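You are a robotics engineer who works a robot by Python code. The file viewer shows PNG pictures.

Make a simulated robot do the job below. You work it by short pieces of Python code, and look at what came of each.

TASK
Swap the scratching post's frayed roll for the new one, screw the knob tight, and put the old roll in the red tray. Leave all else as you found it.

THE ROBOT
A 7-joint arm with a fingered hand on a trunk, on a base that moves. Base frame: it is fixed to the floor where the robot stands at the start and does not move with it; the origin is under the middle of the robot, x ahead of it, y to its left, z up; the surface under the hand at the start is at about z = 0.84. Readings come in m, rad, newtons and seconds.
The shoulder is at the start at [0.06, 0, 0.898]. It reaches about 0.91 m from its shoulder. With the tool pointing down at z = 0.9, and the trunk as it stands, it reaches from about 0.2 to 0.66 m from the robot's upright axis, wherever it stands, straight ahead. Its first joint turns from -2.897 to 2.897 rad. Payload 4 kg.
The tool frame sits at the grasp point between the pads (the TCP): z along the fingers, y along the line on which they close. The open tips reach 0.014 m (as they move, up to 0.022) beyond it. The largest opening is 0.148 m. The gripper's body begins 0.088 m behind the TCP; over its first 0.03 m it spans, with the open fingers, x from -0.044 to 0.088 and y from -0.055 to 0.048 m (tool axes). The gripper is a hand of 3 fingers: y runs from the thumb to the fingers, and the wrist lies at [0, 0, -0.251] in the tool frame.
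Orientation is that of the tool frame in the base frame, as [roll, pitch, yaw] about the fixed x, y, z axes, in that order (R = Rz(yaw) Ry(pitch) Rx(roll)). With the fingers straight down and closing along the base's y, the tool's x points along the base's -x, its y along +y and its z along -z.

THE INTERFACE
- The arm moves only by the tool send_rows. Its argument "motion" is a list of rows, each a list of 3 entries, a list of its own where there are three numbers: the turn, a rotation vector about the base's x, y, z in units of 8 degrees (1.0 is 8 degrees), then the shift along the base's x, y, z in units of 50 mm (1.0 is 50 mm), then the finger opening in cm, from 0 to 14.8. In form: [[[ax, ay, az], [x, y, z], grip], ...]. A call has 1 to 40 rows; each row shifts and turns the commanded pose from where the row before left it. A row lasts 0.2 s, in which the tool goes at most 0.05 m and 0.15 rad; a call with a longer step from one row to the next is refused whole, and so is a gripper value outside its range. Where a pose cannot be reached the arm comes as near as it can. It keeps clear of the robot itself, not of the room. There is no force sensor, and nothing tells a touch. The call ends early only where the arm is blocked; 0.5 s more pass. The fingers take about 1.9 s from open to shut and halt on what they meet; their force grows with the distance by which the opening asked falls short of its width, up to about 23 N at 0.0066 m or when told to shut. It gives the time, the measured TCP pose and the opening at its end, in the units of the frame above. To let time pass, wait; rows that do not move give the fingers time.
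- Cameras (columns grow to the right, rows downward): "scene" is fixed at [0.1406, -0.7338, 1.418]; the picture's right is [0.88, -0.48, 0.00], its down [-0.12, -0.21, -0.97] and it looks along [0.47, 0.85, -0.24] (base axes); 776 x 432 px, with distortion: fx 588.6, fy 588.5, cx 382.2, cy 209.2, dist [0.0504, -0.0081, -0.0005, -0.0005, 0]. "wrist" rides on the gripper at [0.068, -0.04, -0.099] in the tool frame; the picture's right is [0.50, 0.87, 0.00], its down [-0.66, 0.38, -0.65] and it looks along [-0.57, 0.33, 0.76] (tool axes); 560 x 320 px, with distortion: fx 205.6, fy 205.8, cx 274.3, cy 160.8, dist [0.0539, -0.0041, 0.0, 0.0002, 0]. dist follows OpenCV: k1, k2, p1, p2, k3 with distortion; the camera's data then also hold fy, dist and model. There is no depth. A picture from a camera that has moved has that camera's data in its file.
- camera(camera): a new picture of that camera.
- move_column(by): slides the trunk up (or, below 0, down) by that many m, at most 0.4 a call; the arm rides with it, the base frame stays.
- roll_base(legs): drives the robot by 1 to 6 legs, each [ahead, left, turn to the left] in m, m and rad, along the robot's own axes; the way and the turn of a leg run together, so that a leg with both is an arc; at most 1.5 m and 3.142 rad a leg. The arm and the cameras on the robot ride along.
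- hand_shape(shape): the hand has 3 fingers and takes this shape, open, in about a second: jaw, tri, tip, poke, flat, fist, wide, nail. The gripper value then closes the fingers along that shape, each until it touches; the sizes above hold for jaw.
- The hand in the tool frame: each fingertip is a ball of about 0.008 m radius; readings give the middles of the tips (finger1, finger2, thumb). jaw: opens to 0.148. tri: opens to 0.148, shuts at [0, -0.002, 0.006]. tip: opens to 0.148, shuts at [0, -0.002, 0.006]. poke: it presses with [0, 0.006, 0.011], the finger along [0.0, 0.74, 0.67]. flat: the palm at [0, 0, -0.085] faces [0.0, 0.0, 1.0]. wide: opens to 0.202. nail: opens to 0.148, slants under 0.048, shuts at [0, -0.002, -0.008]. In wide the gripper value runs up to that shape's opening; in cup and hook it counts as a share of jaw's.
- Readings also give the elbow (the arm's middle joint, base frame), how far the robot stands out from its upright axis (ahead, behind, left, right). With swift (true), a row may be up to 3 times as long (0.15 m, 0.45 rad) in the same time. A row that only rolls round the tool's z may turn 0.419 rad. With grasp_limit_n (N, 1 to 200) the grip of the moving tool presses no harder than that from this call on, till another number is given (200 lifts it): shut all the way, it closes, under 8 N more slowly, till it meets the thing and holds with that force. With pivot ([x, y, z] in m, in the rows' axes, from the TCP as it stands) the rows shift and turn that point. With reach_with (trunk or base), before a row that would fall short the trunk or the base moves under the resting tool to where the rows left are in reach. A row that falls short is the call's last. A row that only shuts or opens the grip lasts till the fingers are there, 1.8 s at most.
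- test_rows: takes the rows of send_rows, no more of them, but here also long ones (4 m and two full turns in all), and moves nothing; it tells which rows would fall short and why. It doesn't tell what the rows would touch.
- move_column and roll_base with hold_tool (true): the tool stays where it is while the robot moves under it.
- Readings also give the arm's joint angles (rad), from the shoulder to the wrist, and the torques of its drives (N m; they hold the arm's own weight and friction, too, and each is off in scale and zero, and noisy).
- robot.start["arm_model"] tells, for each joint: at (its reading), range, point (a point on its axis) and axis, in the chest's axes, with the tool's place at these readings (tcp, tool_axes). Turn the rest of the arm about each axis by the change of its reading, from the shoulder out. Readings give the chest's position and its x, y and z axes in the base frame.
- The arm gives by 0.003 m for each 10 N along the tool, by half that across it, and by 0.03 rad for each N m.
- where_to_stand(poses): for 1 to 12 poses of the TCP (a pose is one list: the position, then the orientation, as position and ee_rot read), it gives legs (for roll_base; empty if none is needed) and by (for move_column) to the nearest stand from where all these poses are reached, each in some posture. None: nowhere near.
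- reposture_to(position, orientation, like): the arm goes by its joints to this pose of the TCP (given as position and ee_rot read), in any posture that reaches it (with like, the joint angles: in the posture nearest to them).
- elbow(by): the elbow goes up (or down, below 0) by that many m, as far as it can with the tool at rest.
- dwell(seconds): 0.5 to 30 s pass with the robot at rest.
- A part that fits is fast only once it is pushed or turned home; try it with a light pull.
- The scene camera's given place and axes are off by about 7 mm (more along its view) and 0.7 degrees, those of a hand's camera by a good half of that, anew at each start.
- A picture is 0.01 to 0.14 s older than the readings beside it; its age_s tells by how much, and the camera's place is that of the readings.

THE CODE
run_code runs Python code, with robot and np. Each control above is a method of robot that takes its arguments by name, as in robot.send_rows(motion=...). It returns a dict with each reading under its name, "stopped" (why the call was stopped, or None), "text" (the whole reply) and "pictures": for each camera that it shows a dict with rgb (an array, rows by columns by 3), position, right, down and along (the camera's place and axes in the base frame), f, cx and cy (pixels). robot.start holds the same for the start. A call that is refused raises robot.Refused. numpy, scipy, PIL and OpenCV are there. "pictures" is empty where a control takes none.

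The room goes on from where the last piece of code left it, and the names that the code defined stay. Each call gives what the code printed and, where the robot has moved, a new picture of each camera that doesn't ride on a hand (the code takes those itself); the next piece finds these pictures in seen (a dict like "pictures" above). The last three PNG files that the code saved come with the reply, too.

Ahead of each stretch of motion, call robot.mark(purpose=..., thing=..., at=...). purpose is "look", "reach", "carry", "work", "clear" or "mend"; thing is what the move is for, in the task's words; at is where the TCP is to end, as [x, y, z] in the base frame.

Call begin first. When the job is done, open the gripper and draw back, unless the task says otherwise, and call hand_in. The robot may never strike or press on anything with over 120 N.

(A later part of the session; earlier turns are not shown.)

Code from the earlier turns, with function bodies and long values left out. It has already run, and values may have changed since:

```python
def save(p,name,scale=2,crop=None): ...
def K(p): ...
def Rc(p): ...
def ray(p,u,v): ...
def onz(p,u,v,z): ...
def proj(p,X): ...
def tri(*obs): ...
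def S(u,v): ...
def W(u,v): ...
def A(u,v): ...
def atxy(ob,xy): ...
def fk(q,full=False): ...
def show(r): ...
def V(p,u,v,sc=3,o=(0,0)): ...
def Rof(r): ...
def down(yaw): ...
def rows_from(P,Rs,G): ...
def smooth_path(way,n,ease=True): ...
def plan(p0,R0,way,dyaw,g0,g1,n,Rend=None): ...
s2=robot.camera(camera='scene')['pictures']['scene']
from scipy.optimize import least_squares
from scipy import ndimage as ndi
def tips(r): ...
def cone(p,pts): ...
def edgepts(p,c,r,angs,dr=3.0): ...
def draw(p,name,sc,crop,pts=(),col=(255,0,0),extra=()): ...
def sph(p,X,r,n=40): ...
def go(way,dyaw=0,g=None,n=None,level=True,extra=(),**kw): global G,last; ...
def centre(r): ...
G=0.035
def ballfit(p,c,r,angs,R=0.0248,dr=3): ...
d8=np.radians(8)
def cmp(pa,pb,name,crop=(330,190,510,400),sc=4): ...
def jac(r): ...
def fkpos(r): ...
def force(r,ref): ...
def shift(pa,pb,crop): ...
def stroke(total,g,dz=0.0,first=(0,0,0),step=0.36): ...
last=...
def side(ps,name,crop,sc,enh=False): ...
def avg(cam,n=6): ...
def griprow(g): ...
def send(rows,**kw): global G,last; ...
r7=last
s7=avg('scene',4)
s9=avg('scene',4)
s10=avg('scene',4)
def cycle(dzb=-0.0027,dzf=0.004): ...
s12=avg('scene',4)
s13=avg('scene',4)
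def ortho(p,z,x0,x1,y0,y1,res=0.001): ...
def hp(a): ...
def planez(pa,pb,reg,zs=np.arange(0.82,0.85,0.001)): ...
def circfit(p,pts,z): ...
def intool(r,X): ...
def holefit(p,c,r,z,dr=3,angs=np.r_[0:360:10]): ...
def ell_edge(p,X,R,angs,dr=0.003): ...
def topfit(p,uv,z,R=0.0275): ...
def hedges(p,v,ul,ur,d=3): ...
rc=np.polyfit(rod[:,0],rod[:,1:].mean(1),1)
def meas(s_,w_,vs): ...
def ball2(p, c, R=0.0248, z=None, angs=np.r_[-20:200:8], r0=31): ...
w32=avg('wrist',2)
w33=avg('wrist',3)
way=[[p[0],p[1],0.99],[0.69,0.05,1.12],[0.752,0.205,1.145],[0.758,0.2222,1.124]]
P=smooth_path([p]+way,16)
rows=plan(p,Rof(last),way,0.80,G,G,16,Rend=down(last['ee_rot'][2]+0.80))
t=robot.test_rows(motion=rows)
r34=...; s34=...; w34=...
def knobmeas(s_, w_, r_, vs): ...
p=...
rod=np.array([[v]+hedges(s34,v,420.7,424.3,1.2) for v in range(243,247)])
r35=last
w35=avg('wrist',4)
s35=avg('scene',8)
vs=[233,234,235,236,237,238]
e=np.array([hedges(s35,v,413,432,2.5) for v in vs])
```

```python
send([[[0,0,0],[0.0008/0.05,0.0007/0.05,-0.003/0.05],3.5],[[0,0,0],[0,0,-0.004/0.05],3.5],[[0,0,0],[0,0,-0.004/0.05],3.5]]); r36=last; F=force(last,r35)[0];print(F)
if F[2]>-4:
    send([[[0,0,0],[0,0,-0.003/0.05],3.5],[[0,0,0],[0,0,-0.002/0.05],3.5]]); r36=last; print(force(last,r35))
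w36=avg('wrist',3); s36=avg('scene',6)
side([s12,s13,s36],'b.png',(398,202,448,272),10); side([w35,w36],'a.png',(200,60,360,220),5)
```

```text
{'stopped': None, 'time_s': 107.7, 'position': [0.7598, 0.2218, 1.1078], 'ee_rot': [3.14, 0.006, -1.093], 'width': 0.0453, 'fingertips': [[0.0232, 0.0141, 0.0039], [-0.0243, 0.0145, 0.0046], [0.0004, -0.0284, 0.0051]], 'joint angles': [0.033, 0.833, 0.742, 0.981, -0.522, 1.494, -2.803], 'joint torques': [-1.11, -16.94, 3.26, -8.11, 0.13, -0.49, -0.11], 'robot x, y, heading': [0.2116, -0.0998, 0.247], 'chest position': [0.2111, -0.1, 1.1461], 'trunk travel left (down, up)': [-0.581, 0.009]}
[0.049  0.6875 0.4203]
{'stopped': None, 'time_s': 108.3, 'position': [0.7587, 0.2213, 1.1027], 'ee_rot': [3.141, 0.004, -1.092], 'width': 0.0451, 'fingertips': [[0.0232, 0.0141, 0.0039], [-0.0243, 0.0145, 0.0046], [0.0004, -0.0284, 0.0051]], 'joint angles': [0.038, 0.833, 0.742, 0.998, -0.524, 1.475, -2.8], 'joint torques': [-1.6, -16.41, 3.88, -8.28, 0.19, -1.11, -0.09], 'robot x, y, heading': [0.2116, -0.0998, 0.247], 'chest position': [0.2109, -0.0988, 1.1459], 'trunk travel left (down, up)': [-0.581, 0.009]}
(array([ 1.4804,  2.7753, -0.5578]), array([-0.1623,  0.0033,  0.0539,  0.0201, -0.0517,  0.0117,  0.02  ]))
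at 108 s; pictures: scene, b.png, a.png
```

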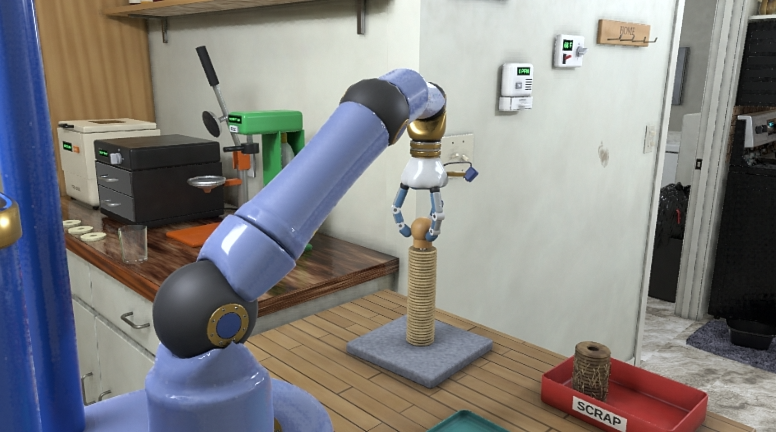

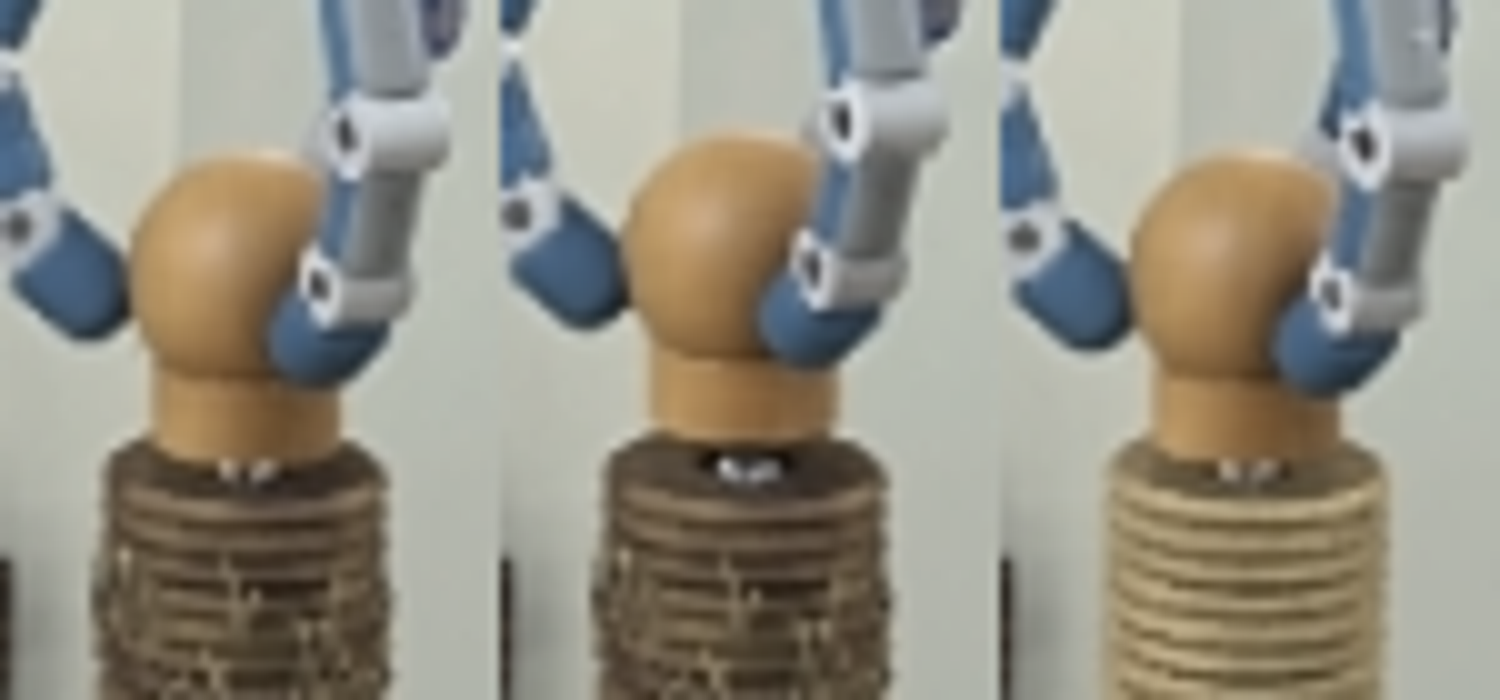

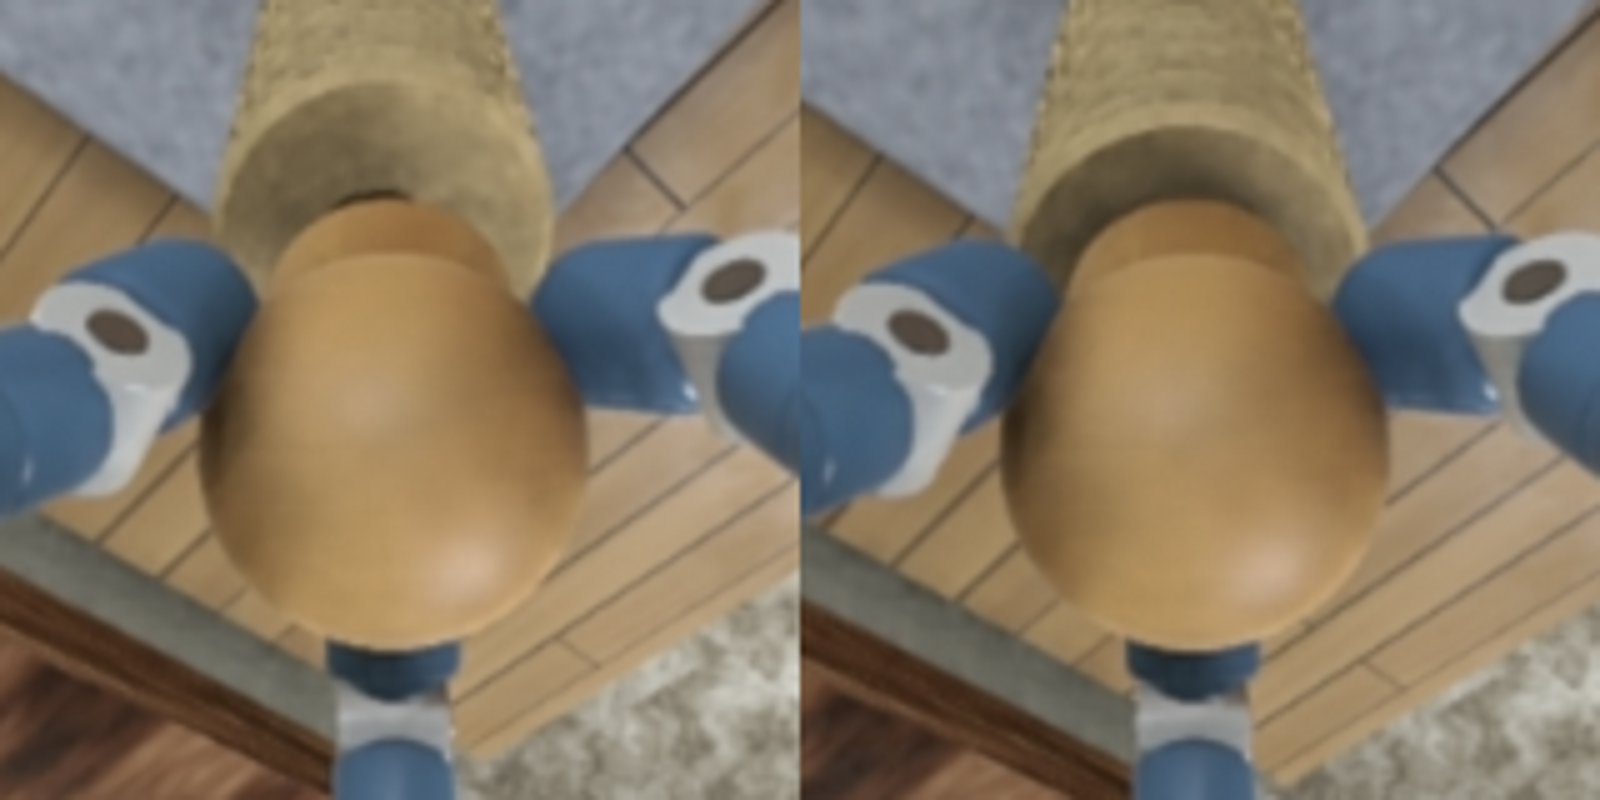

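```python
robot.mark(purpose='work',thing='knob',at=[0.758,0.222,1.098])
rows=[[[0,0,0],[-0.0005/0.05,-0.0006/0.05,-0.0015/0.05],3.5]]+stroke(-6.1,0.035,dz=-0.00125,step=0.36)
t=robot.test_rows(motion=rows);print(t['text'])
if t['text'].startswith('every'):
    send(rows); r37=last; print(force(last,r7))
    w37=avg('wrist',3); s37=avg('scene',6)
    side([s2,s36,s37],'b.png',(398,202,448,272),10); side([w36,w37],'a.png',(200,60,360,220),5); cmp(s36,s37,'c.png')
```

```text
every row is in reach
fingertips at the last pose, as now bent (base frame): [[0.762, 0.196, 1.095], [0.732, 0.234, 1.095], [0.781, 0.24, 1.094]]
{'stopped': None, 'time_s': 112.6, 'position': [0.7589, 0.2219, 1.1002], 'ee_rot': [3.141, 0.003, -0.917], 'width': 0.0451, 'fingertips': [[0.0232, 0.0141, 0.0039], [-0.0243, 0.0145, 0.0046], [0.0004, -0.0284, 0.0051]], 'joint angles': [-0.504, 0.768, -0.408, 1.004, 0.286, 1.422, 2.897], 'joint torques': [-3.42, -16.57, -0.03, -9.44, 0.92, -0.54, -0.08], 'robot x, y, heading': [0.2116, -0.0998, 0.247], 'chest position': [0.2105, -0.0991, 1.1454], 'trunk travel left (down, up)': [-0.581, 0.009]}
(array([-0.7273,  3.579 ,  1.2171]), array([-0.0019,  0.1078,  0.1337, -0.2302, -0.0366,  0.0192,  0.01  ]))
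at 113 s; pictures: scene, b.png, a.png, c.png
```

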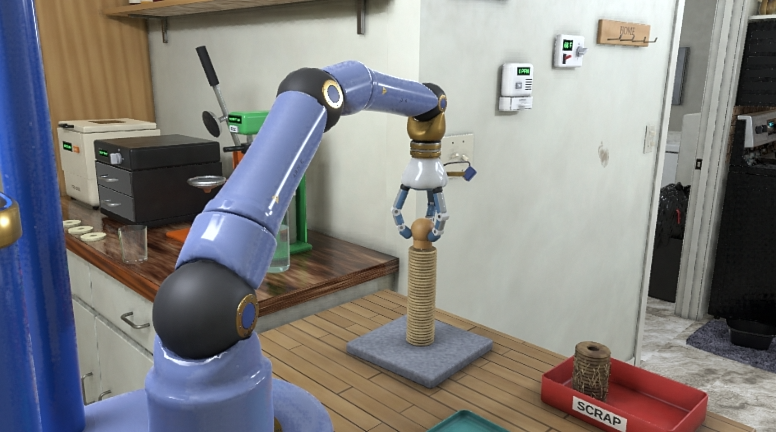

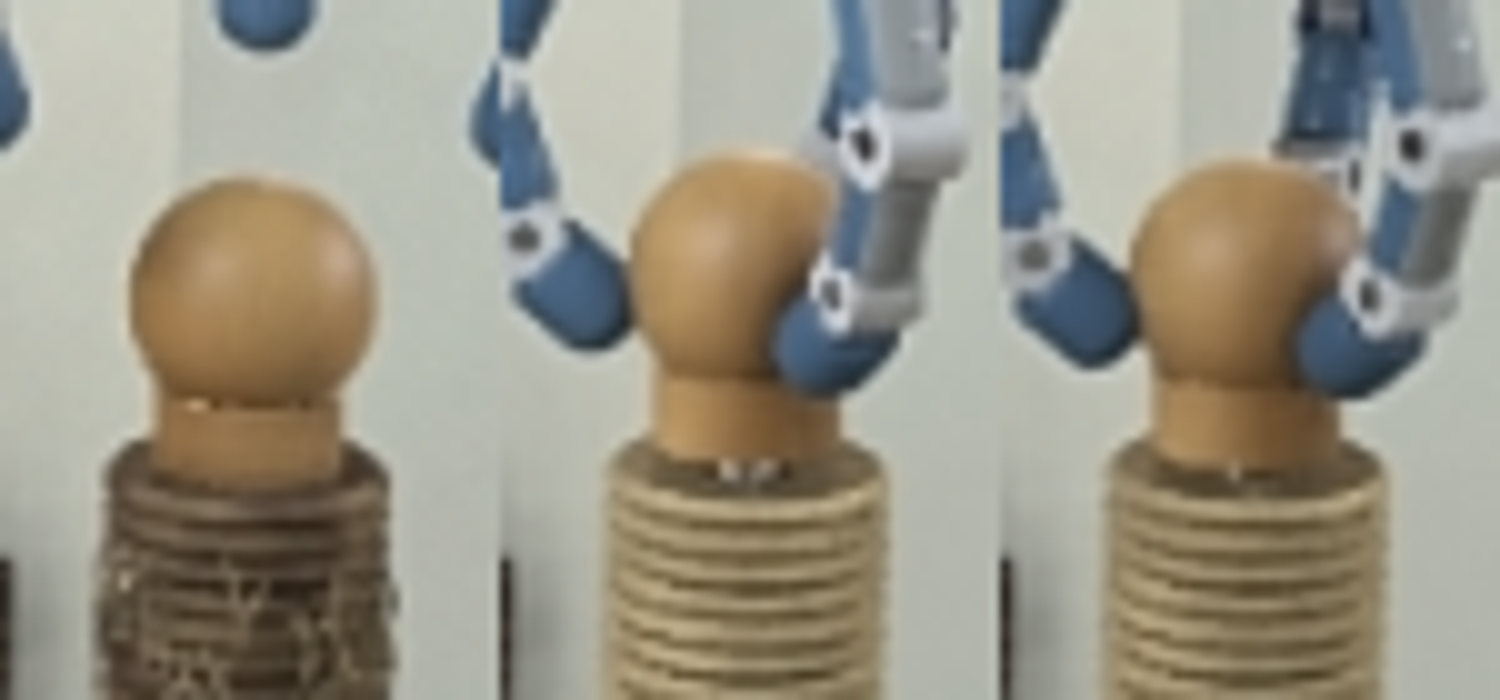

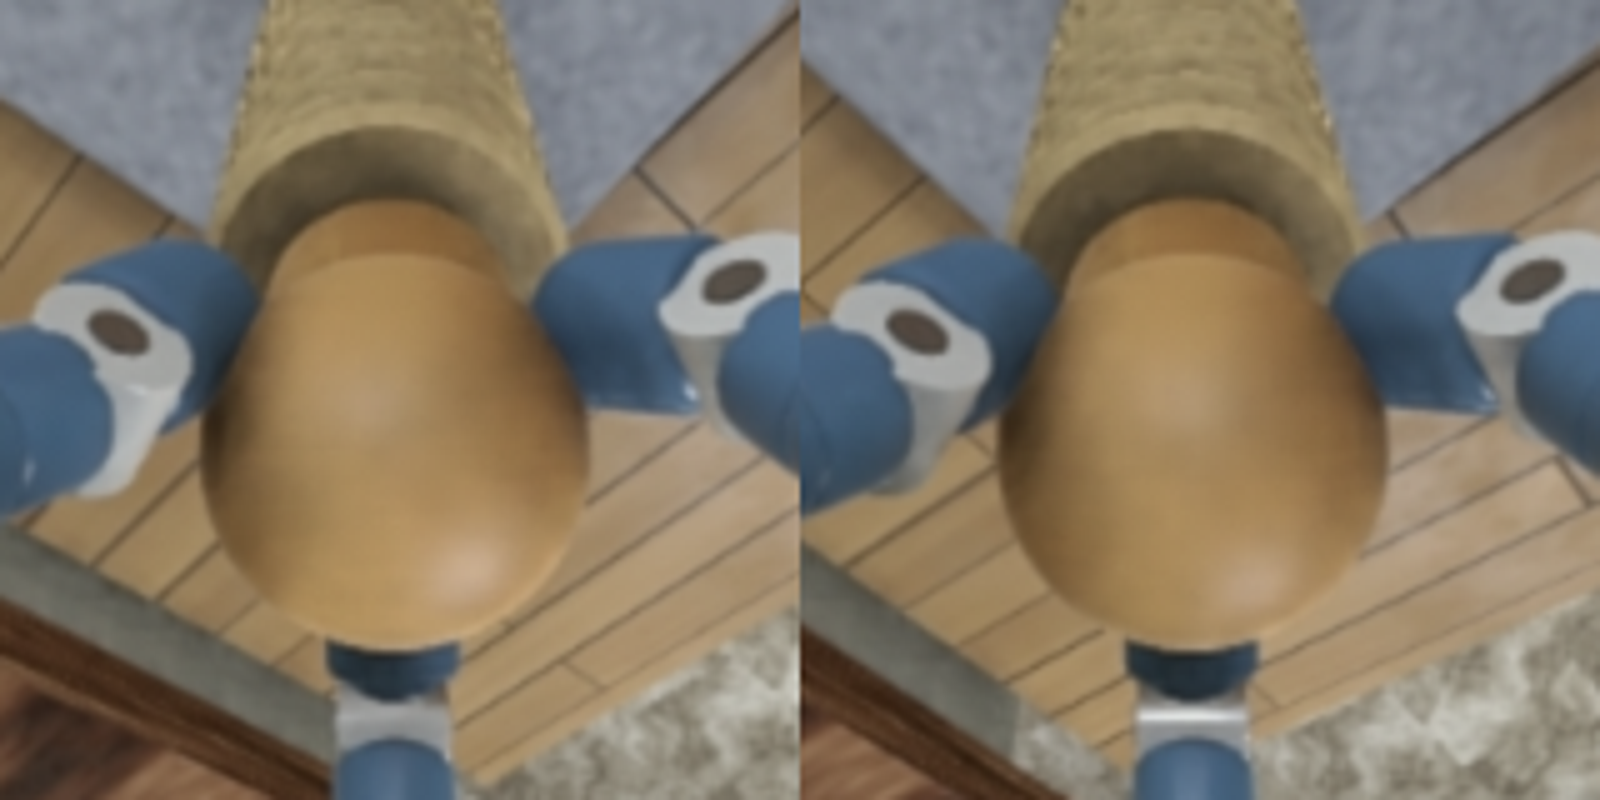

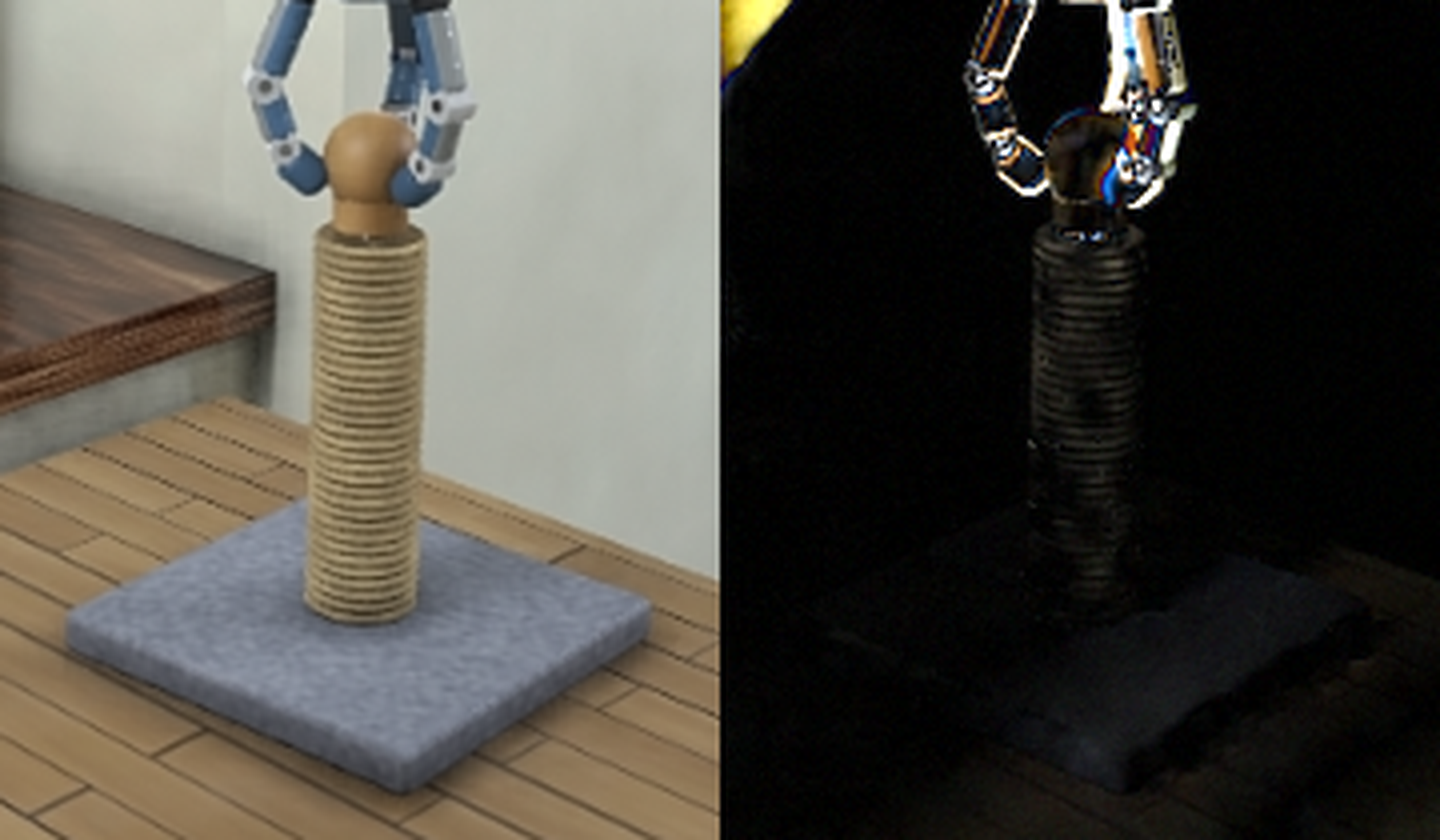

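```python
def ktop(p,guess=None):
    best=[]
    im=np.asarray(p['rgb']).astype(float); ch=im[...,0]-im[...,2]
    for u in (415,416,417,418,419,420):
        v=np.linspace(212,228,161);pr=ndi.map_coordinates(ch,[v,np.full_like(v,u)],order=1)
        lo=pr[:15].mean();hi=np.percentile(pr,95);i=np.argmax(pr>(lo+hi)/2);best.append(v[i])
    return np.mean(best)
for nm,p in [('0',s2),('0.9',s7),('1.87',s9),('2.84',s10),('3.81',s12),('free',s13),('36',s36),('37',s37)]: print(nm,round(ktop(p),2))
def cyc_in(turn=-6.1,first=(0,0,0)):
    send(griprow(0.066)+stroke(6.1,0.066,step=0.41,first=first)+griprow(0.035)+stroke(turn,0.035,dz=0.00125*turn/6.28,step=0.4))
    print(force(last,r7))
cyc_in(first=(0,-0.0005,0)); r38=last; s38=avg('scene',6); print(ktop(s38)); w38=avg('wrist',2)
side([s2,s37,s38],'b.png',(398,202,448,272),10)
```

```text
0 220.73
0.9 219.98
1.87 219.42
2.84 218.72
3.81 218.12
free 215.78
36 218.0
37 218.6
{'stopped': None, 'time_s': 121.6, 'position': [0.76, 0.2239, 1.0961], 'ee_rot': [3.141, 0.007, -0.909], 'width': 0.0413, 'fingertips': [[0.0239, 0.0139, 0.0051], [-0.0241, 0.0147, 0.0047], [0.0005, -0.0257, 0.005]], 'joint angles': [-0.511, 0.771, -0.422, 1.014, 0.3, 1.41, 2.883], 'joint torques': [-1.75, -21.88, -1.57, -15.27, 0.33, -1.08, -0.08], 'robot x, y, heading': [0.2116, -0.0998, 0.247], 'chest position': [0.2108, -0.0975, 1.1459], 'trunk travel left (down, up)': [-0.581, 0.009]}
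(array([ 2.765 ,  2.8739, 12.1041]), array([ 0.2557,  1.0787,  0.6039, -2.1281, -0.1466,  0.206 ,  0.0099]))
219.30000000000004
at 122 s; pictures: scene, b.png
```

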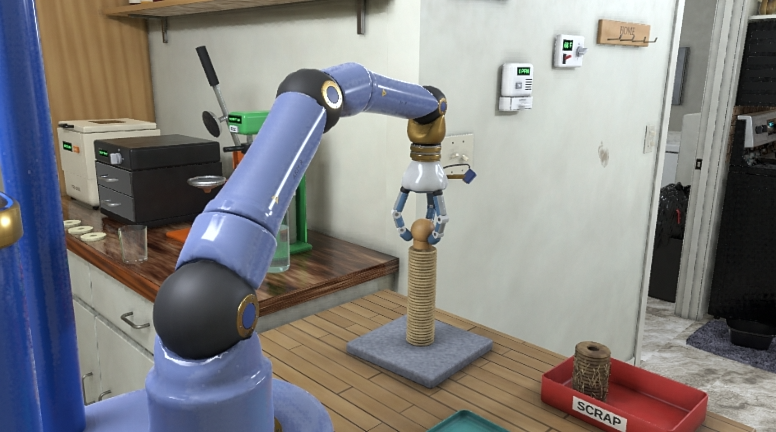

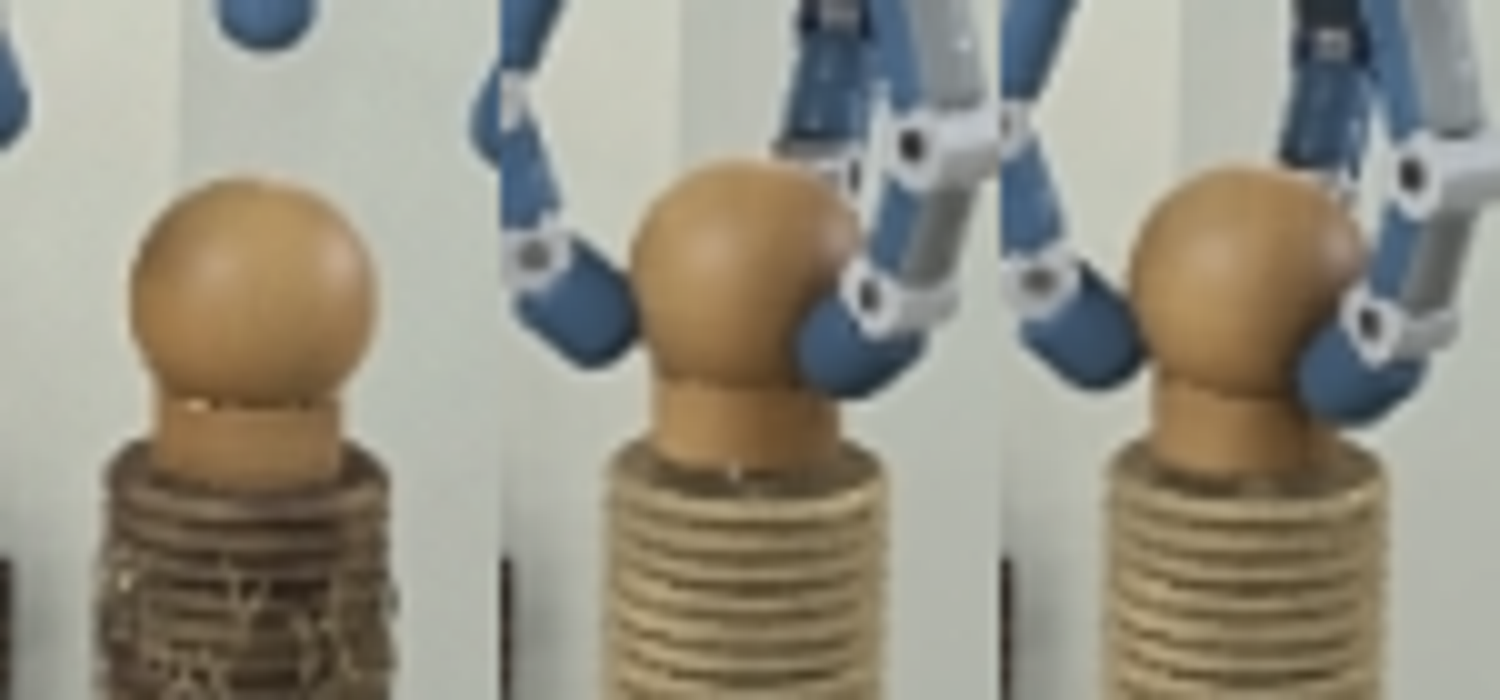

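```python
cyc_in(first=(-0.0005,-0.0005,0.003)); r39=last; s39=avg('scene',6); print(ktop(s39)); w39=avg('wrist',2)
side([s2,s38,s39],'b.png',(398,202,448,272),10); cmp(s36,s39,'c.png')
```

```text
{'stopped': None, 'time_s': 131.0, 'position': [0.7581, 0.2227, 1.1003], 'ee_rot': [-3.141, 0.004, -0.909], 'width': 0.0454, 'fingertips': [[0.0249, 0.0143, 0.0056], [-0.0223, 0.0143, 0.004], [-0.0005, -0.0275, 0.0048]], 'joint angles': [-0.522, 0.768, -0.44, 1.011, 0.307, 1.421, 2.88], 'joint torques': [-1.7, -17.44, -0.97, -10.58, 0.3, -0.52, -0.06], 'robot x, y, heading': [0.2116, -0.0998, 0.247], 'chest position': [0.2112, -0.0992, 1.1441], 'trunk travel left (down, up)': [-0.581, 0.009]}
(array([0.4291, 1.4247, 3.3674]), array([ 0.306 ,  0.4192,  0.4784, -0.8944, -0.0563,  0.0869,  0.03  ]))
219.85000000000002
at 131 s; pictures: scene, b.png, c.png
```

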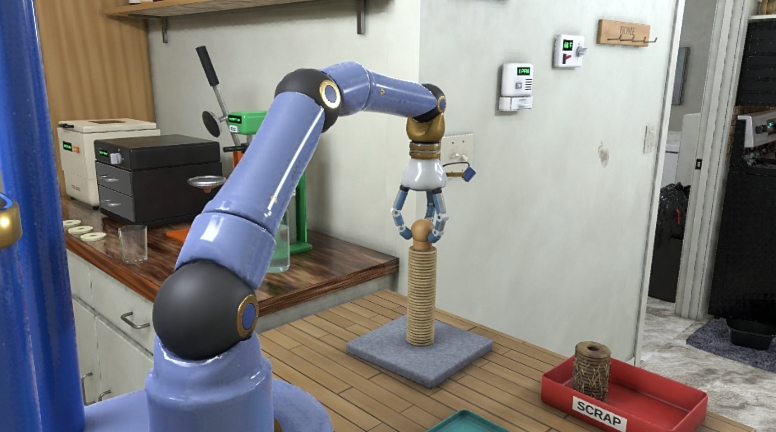

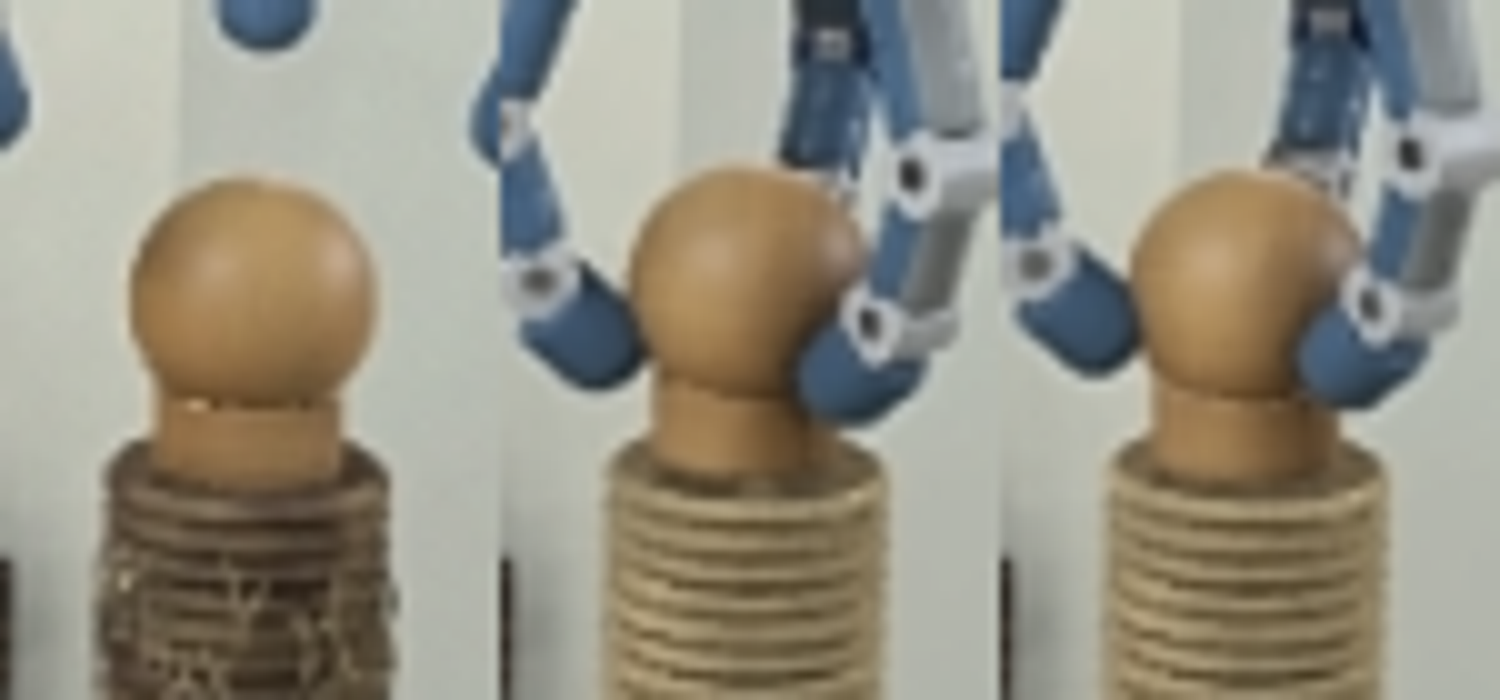

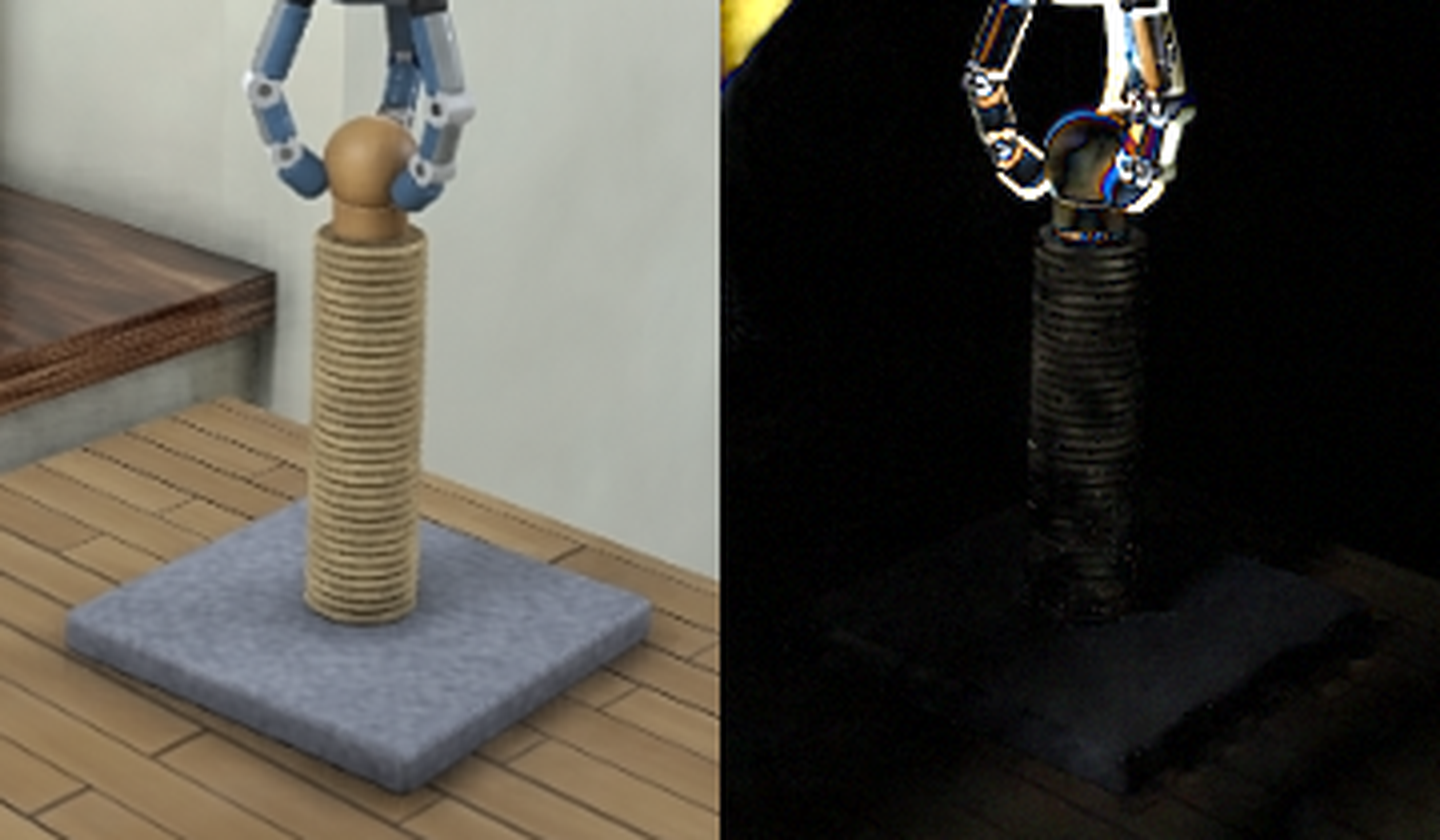

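```python
cyc_in(turn=-5.6,first=(0,0,0.0005)); print(last['joint torques'][6])
if abs(last['joint torques'][6]+0.09)<0.08:
    send([[[0,0,-0.25/d8],[0,0,0],3.5]]*2)
r40=last; s40=avg('scene',6); print(ktop(s40)); w40=avg('wrist',3)
side([s2,s39,s40],'b.png',(398,202,448,272),10); cmp(s36,s40,'c.png')
```

```text
{'stopped': None, 'time_s': 139.8, 'position': [0.7597, 0.2219, 1.0979], 'ee_rot': [3.14, 0.003, -0.408], 'width': 0.0447, 'fingertips': [[0.0242, 0.0139, 0.0053], [-0.0254, 0.0133, 0.0052], [-0.0005, -0.0275, 0.0048]], 'joint angles': [-0.461, 0.757, -0.316, 1.005, 0.218, 1.408, 2.424], 'joint torques': [-1.31, -17.63, -0.49, -10.86, 0.36, -0.57, -0.11], 'robot x, y, heading': [0.2116, -0.0998, 0.247], 'chest position': [0.2115, -0.0993, 1.1453], 'trunk travel left (down, up)': [-0.581, 0.009]}
(array([0.5768, 1.6188, 3.704 ]), array([ 0.7499,  0.4584,  0.8516, -0.9917, -0.0106,  0.1055, -0.02  ]))
-0.11
{'stopped': None, 'time_s': 140.6, 'position': [0.7594, 0.2218, 1.0979], 'ee_rot': [-3.141, 0.004, -0.913], 'width': 0.0448, 'fingertips': [[0.0242, 0.0139, 0.0053], [-0.0254, 0.0133, 0.0052], [-0.0001, -0.0284, 0.0045]], 'joint angles': [-0.51, 0.766, -0.412, 1.014, 0.288, 1.412, 2.894], 'joint torques': [-3.34, -17.38, -0.36, -10.54, 0.83, 0.02, -0.06], 'robot x, y, heading': [0.2116, -0.0998, 0.247], 'chest position': [0.2118, -0.0994, 1.1453], 'trunk travel left (down, up)': [-0.581, 0.009]}
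220.4333333333333
at 141 s; pictures: scene, b.png, c.png
```

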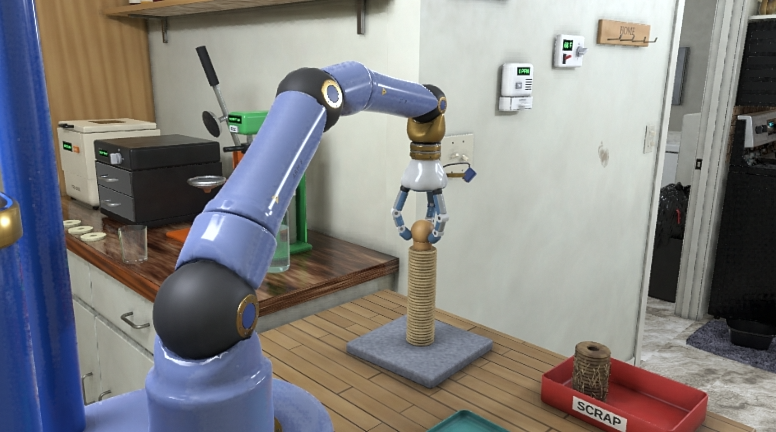

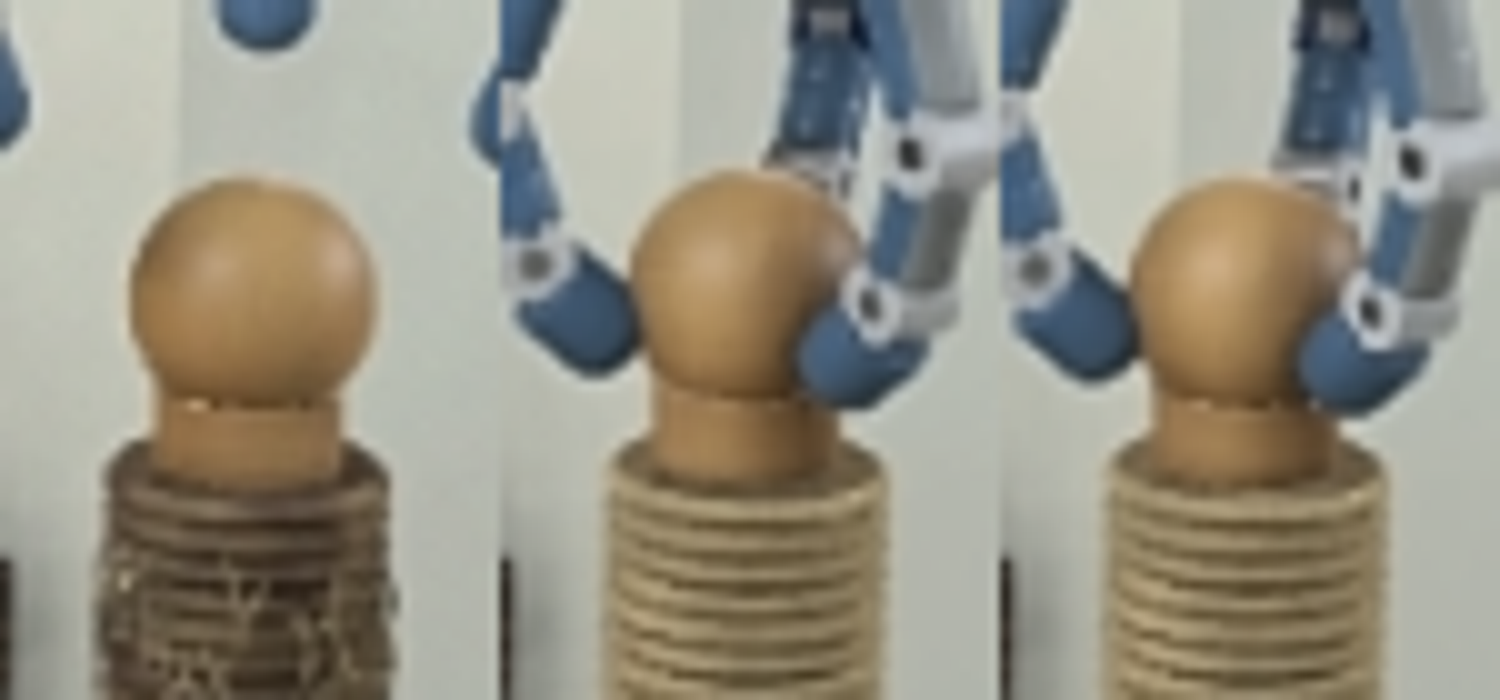

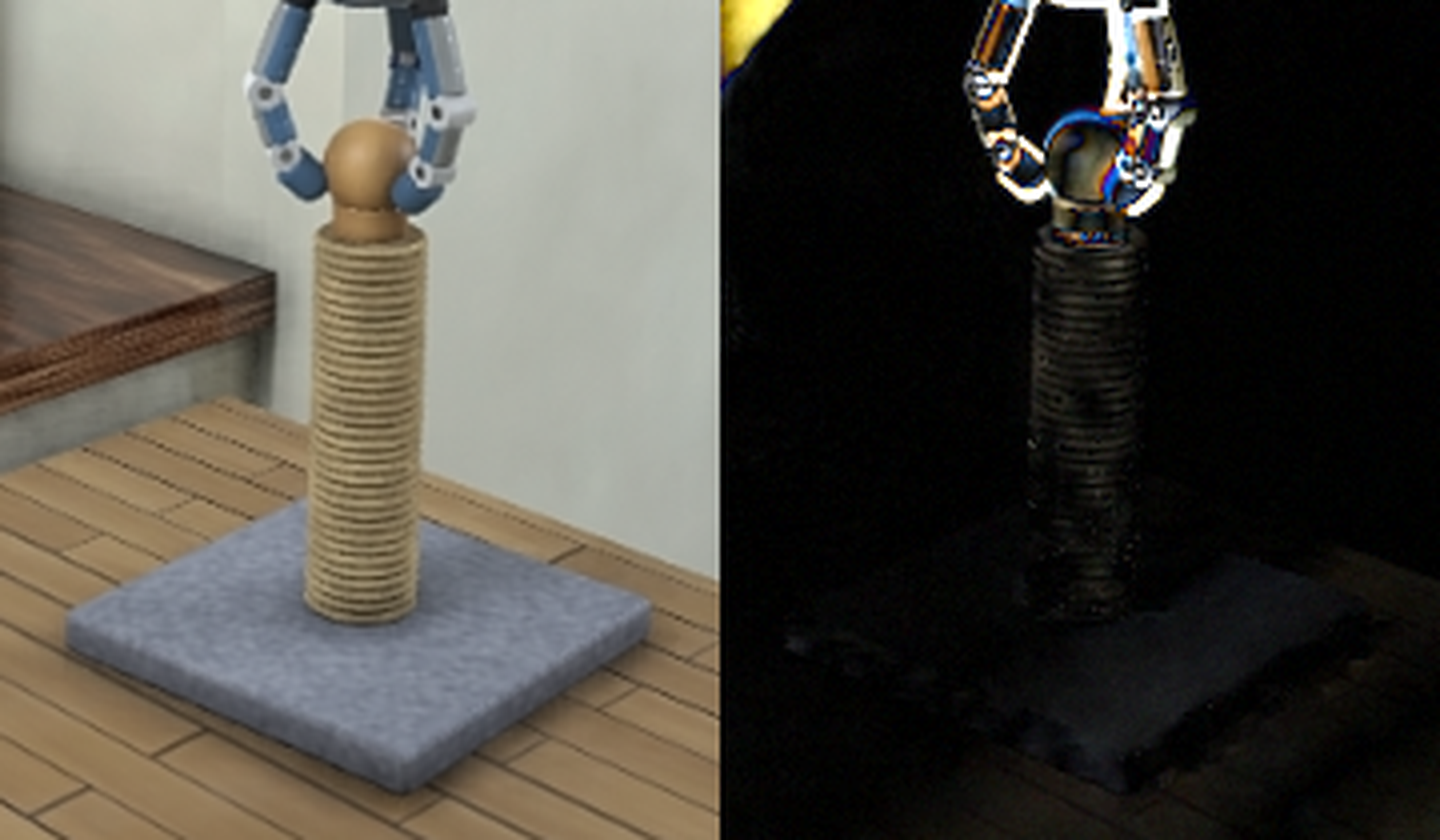

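```python
send(griprow(0.066)+stroke(3.3,0.066,step=0.41,first=(-0.0003,-0.0004,0.0005))+griprow(0.035)+[[[0,0,-0.15/d8],[0,0,-0.002/0.05],3.5],[[0,0,-0.25/d8],[0,0,0],3.5]])
tot=0.4; w41=avg('wrist',3); log=[(tot,last['ee_rot'][2],last['joint torques'][6])]
while tot<3.0 and last['joint torques'][6]<0.05:
    last=robot.send_rows(motion=[[[0,0,-0.3/d8],[0,0,0],3.5]]);tot+=0.3;log.append((round(tot,2),last['ee_rot'][2],last['joint torques'][6]))
print(log);show(last)
r42=last; s42=avg('scene',6); print(ktop(s42)); w42=avg('wrist',3)
side([s2,s40,s42],'b.png',(398,202,448,272),10); cmp(s36,s42,'c.png'); side([w41,w42],'a.png',(200,60,360,220),5)
```

```text
{'stopped': None, 'time_s': 145.6, 'position': [0.7597, 0.2219, 1.0985], 'ee_rot': [3.139, 0.0, 1.99], 'width': 0.0432, 'fingertips': [[0.0242, 0.0154, 0.0056], [-0.0246, 0.0157, 0.0048], [-0.0002, -0.0283, 0.0049]], 'joint angles': [-0.239, 0.735, 0.133, 1.023, -0.093, 1.386, 0.188], 'joint torques': [-0.68, -15.25, 0.49, -7.42, -0.02, -0.31, -0.07], 'robot x, y, heading': [0.2116, -0.0998, 0.247], 'chest position': [0.2111, -0.0992, 1.1454], 'trunk travel left (down, up)': [-0.581, 0.009]}
[(0.4, 1.99, -0.07), (0.7, 1.691, -0.08), (1.0, 1.393, -0.07), (1.3, 1.091, -0.02), (1.6, 0.794, 0.02), (1.9, 0.5, 0.0), (2.2, 0.197, 0.17)]
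{'stopped': None, 'time_s': 149.4, 'position': [0.7584, 0.2213, 1.0984], 'ee_rot': [-3.141, 0.001, 0.197], 'width': 0.0445, 'fingertips': [[0.0265, 0.0121, 0.0052], [-0.0238, 0.0152, 0.005], [0.0, -0.029, 0.0047]], 'joint angles': [-0.415, 0.745, -0.218, 1.014, 0.152, 1.398, 1.852], 'joint torques': [-0.79, -15.11, -0.41, -8.17, -0.12, 0.25, 0.17], 'robot x, y, heading': [0.2116, -0.0998, 0.247], 'chest position': [0.2113, -0.0992, 1.1453], 'trunk travel left (down, up)': [-0.581, 0.009]}
218.25000000000003
at 149 s; pictures: scene, b.png, c.png, a.png
```

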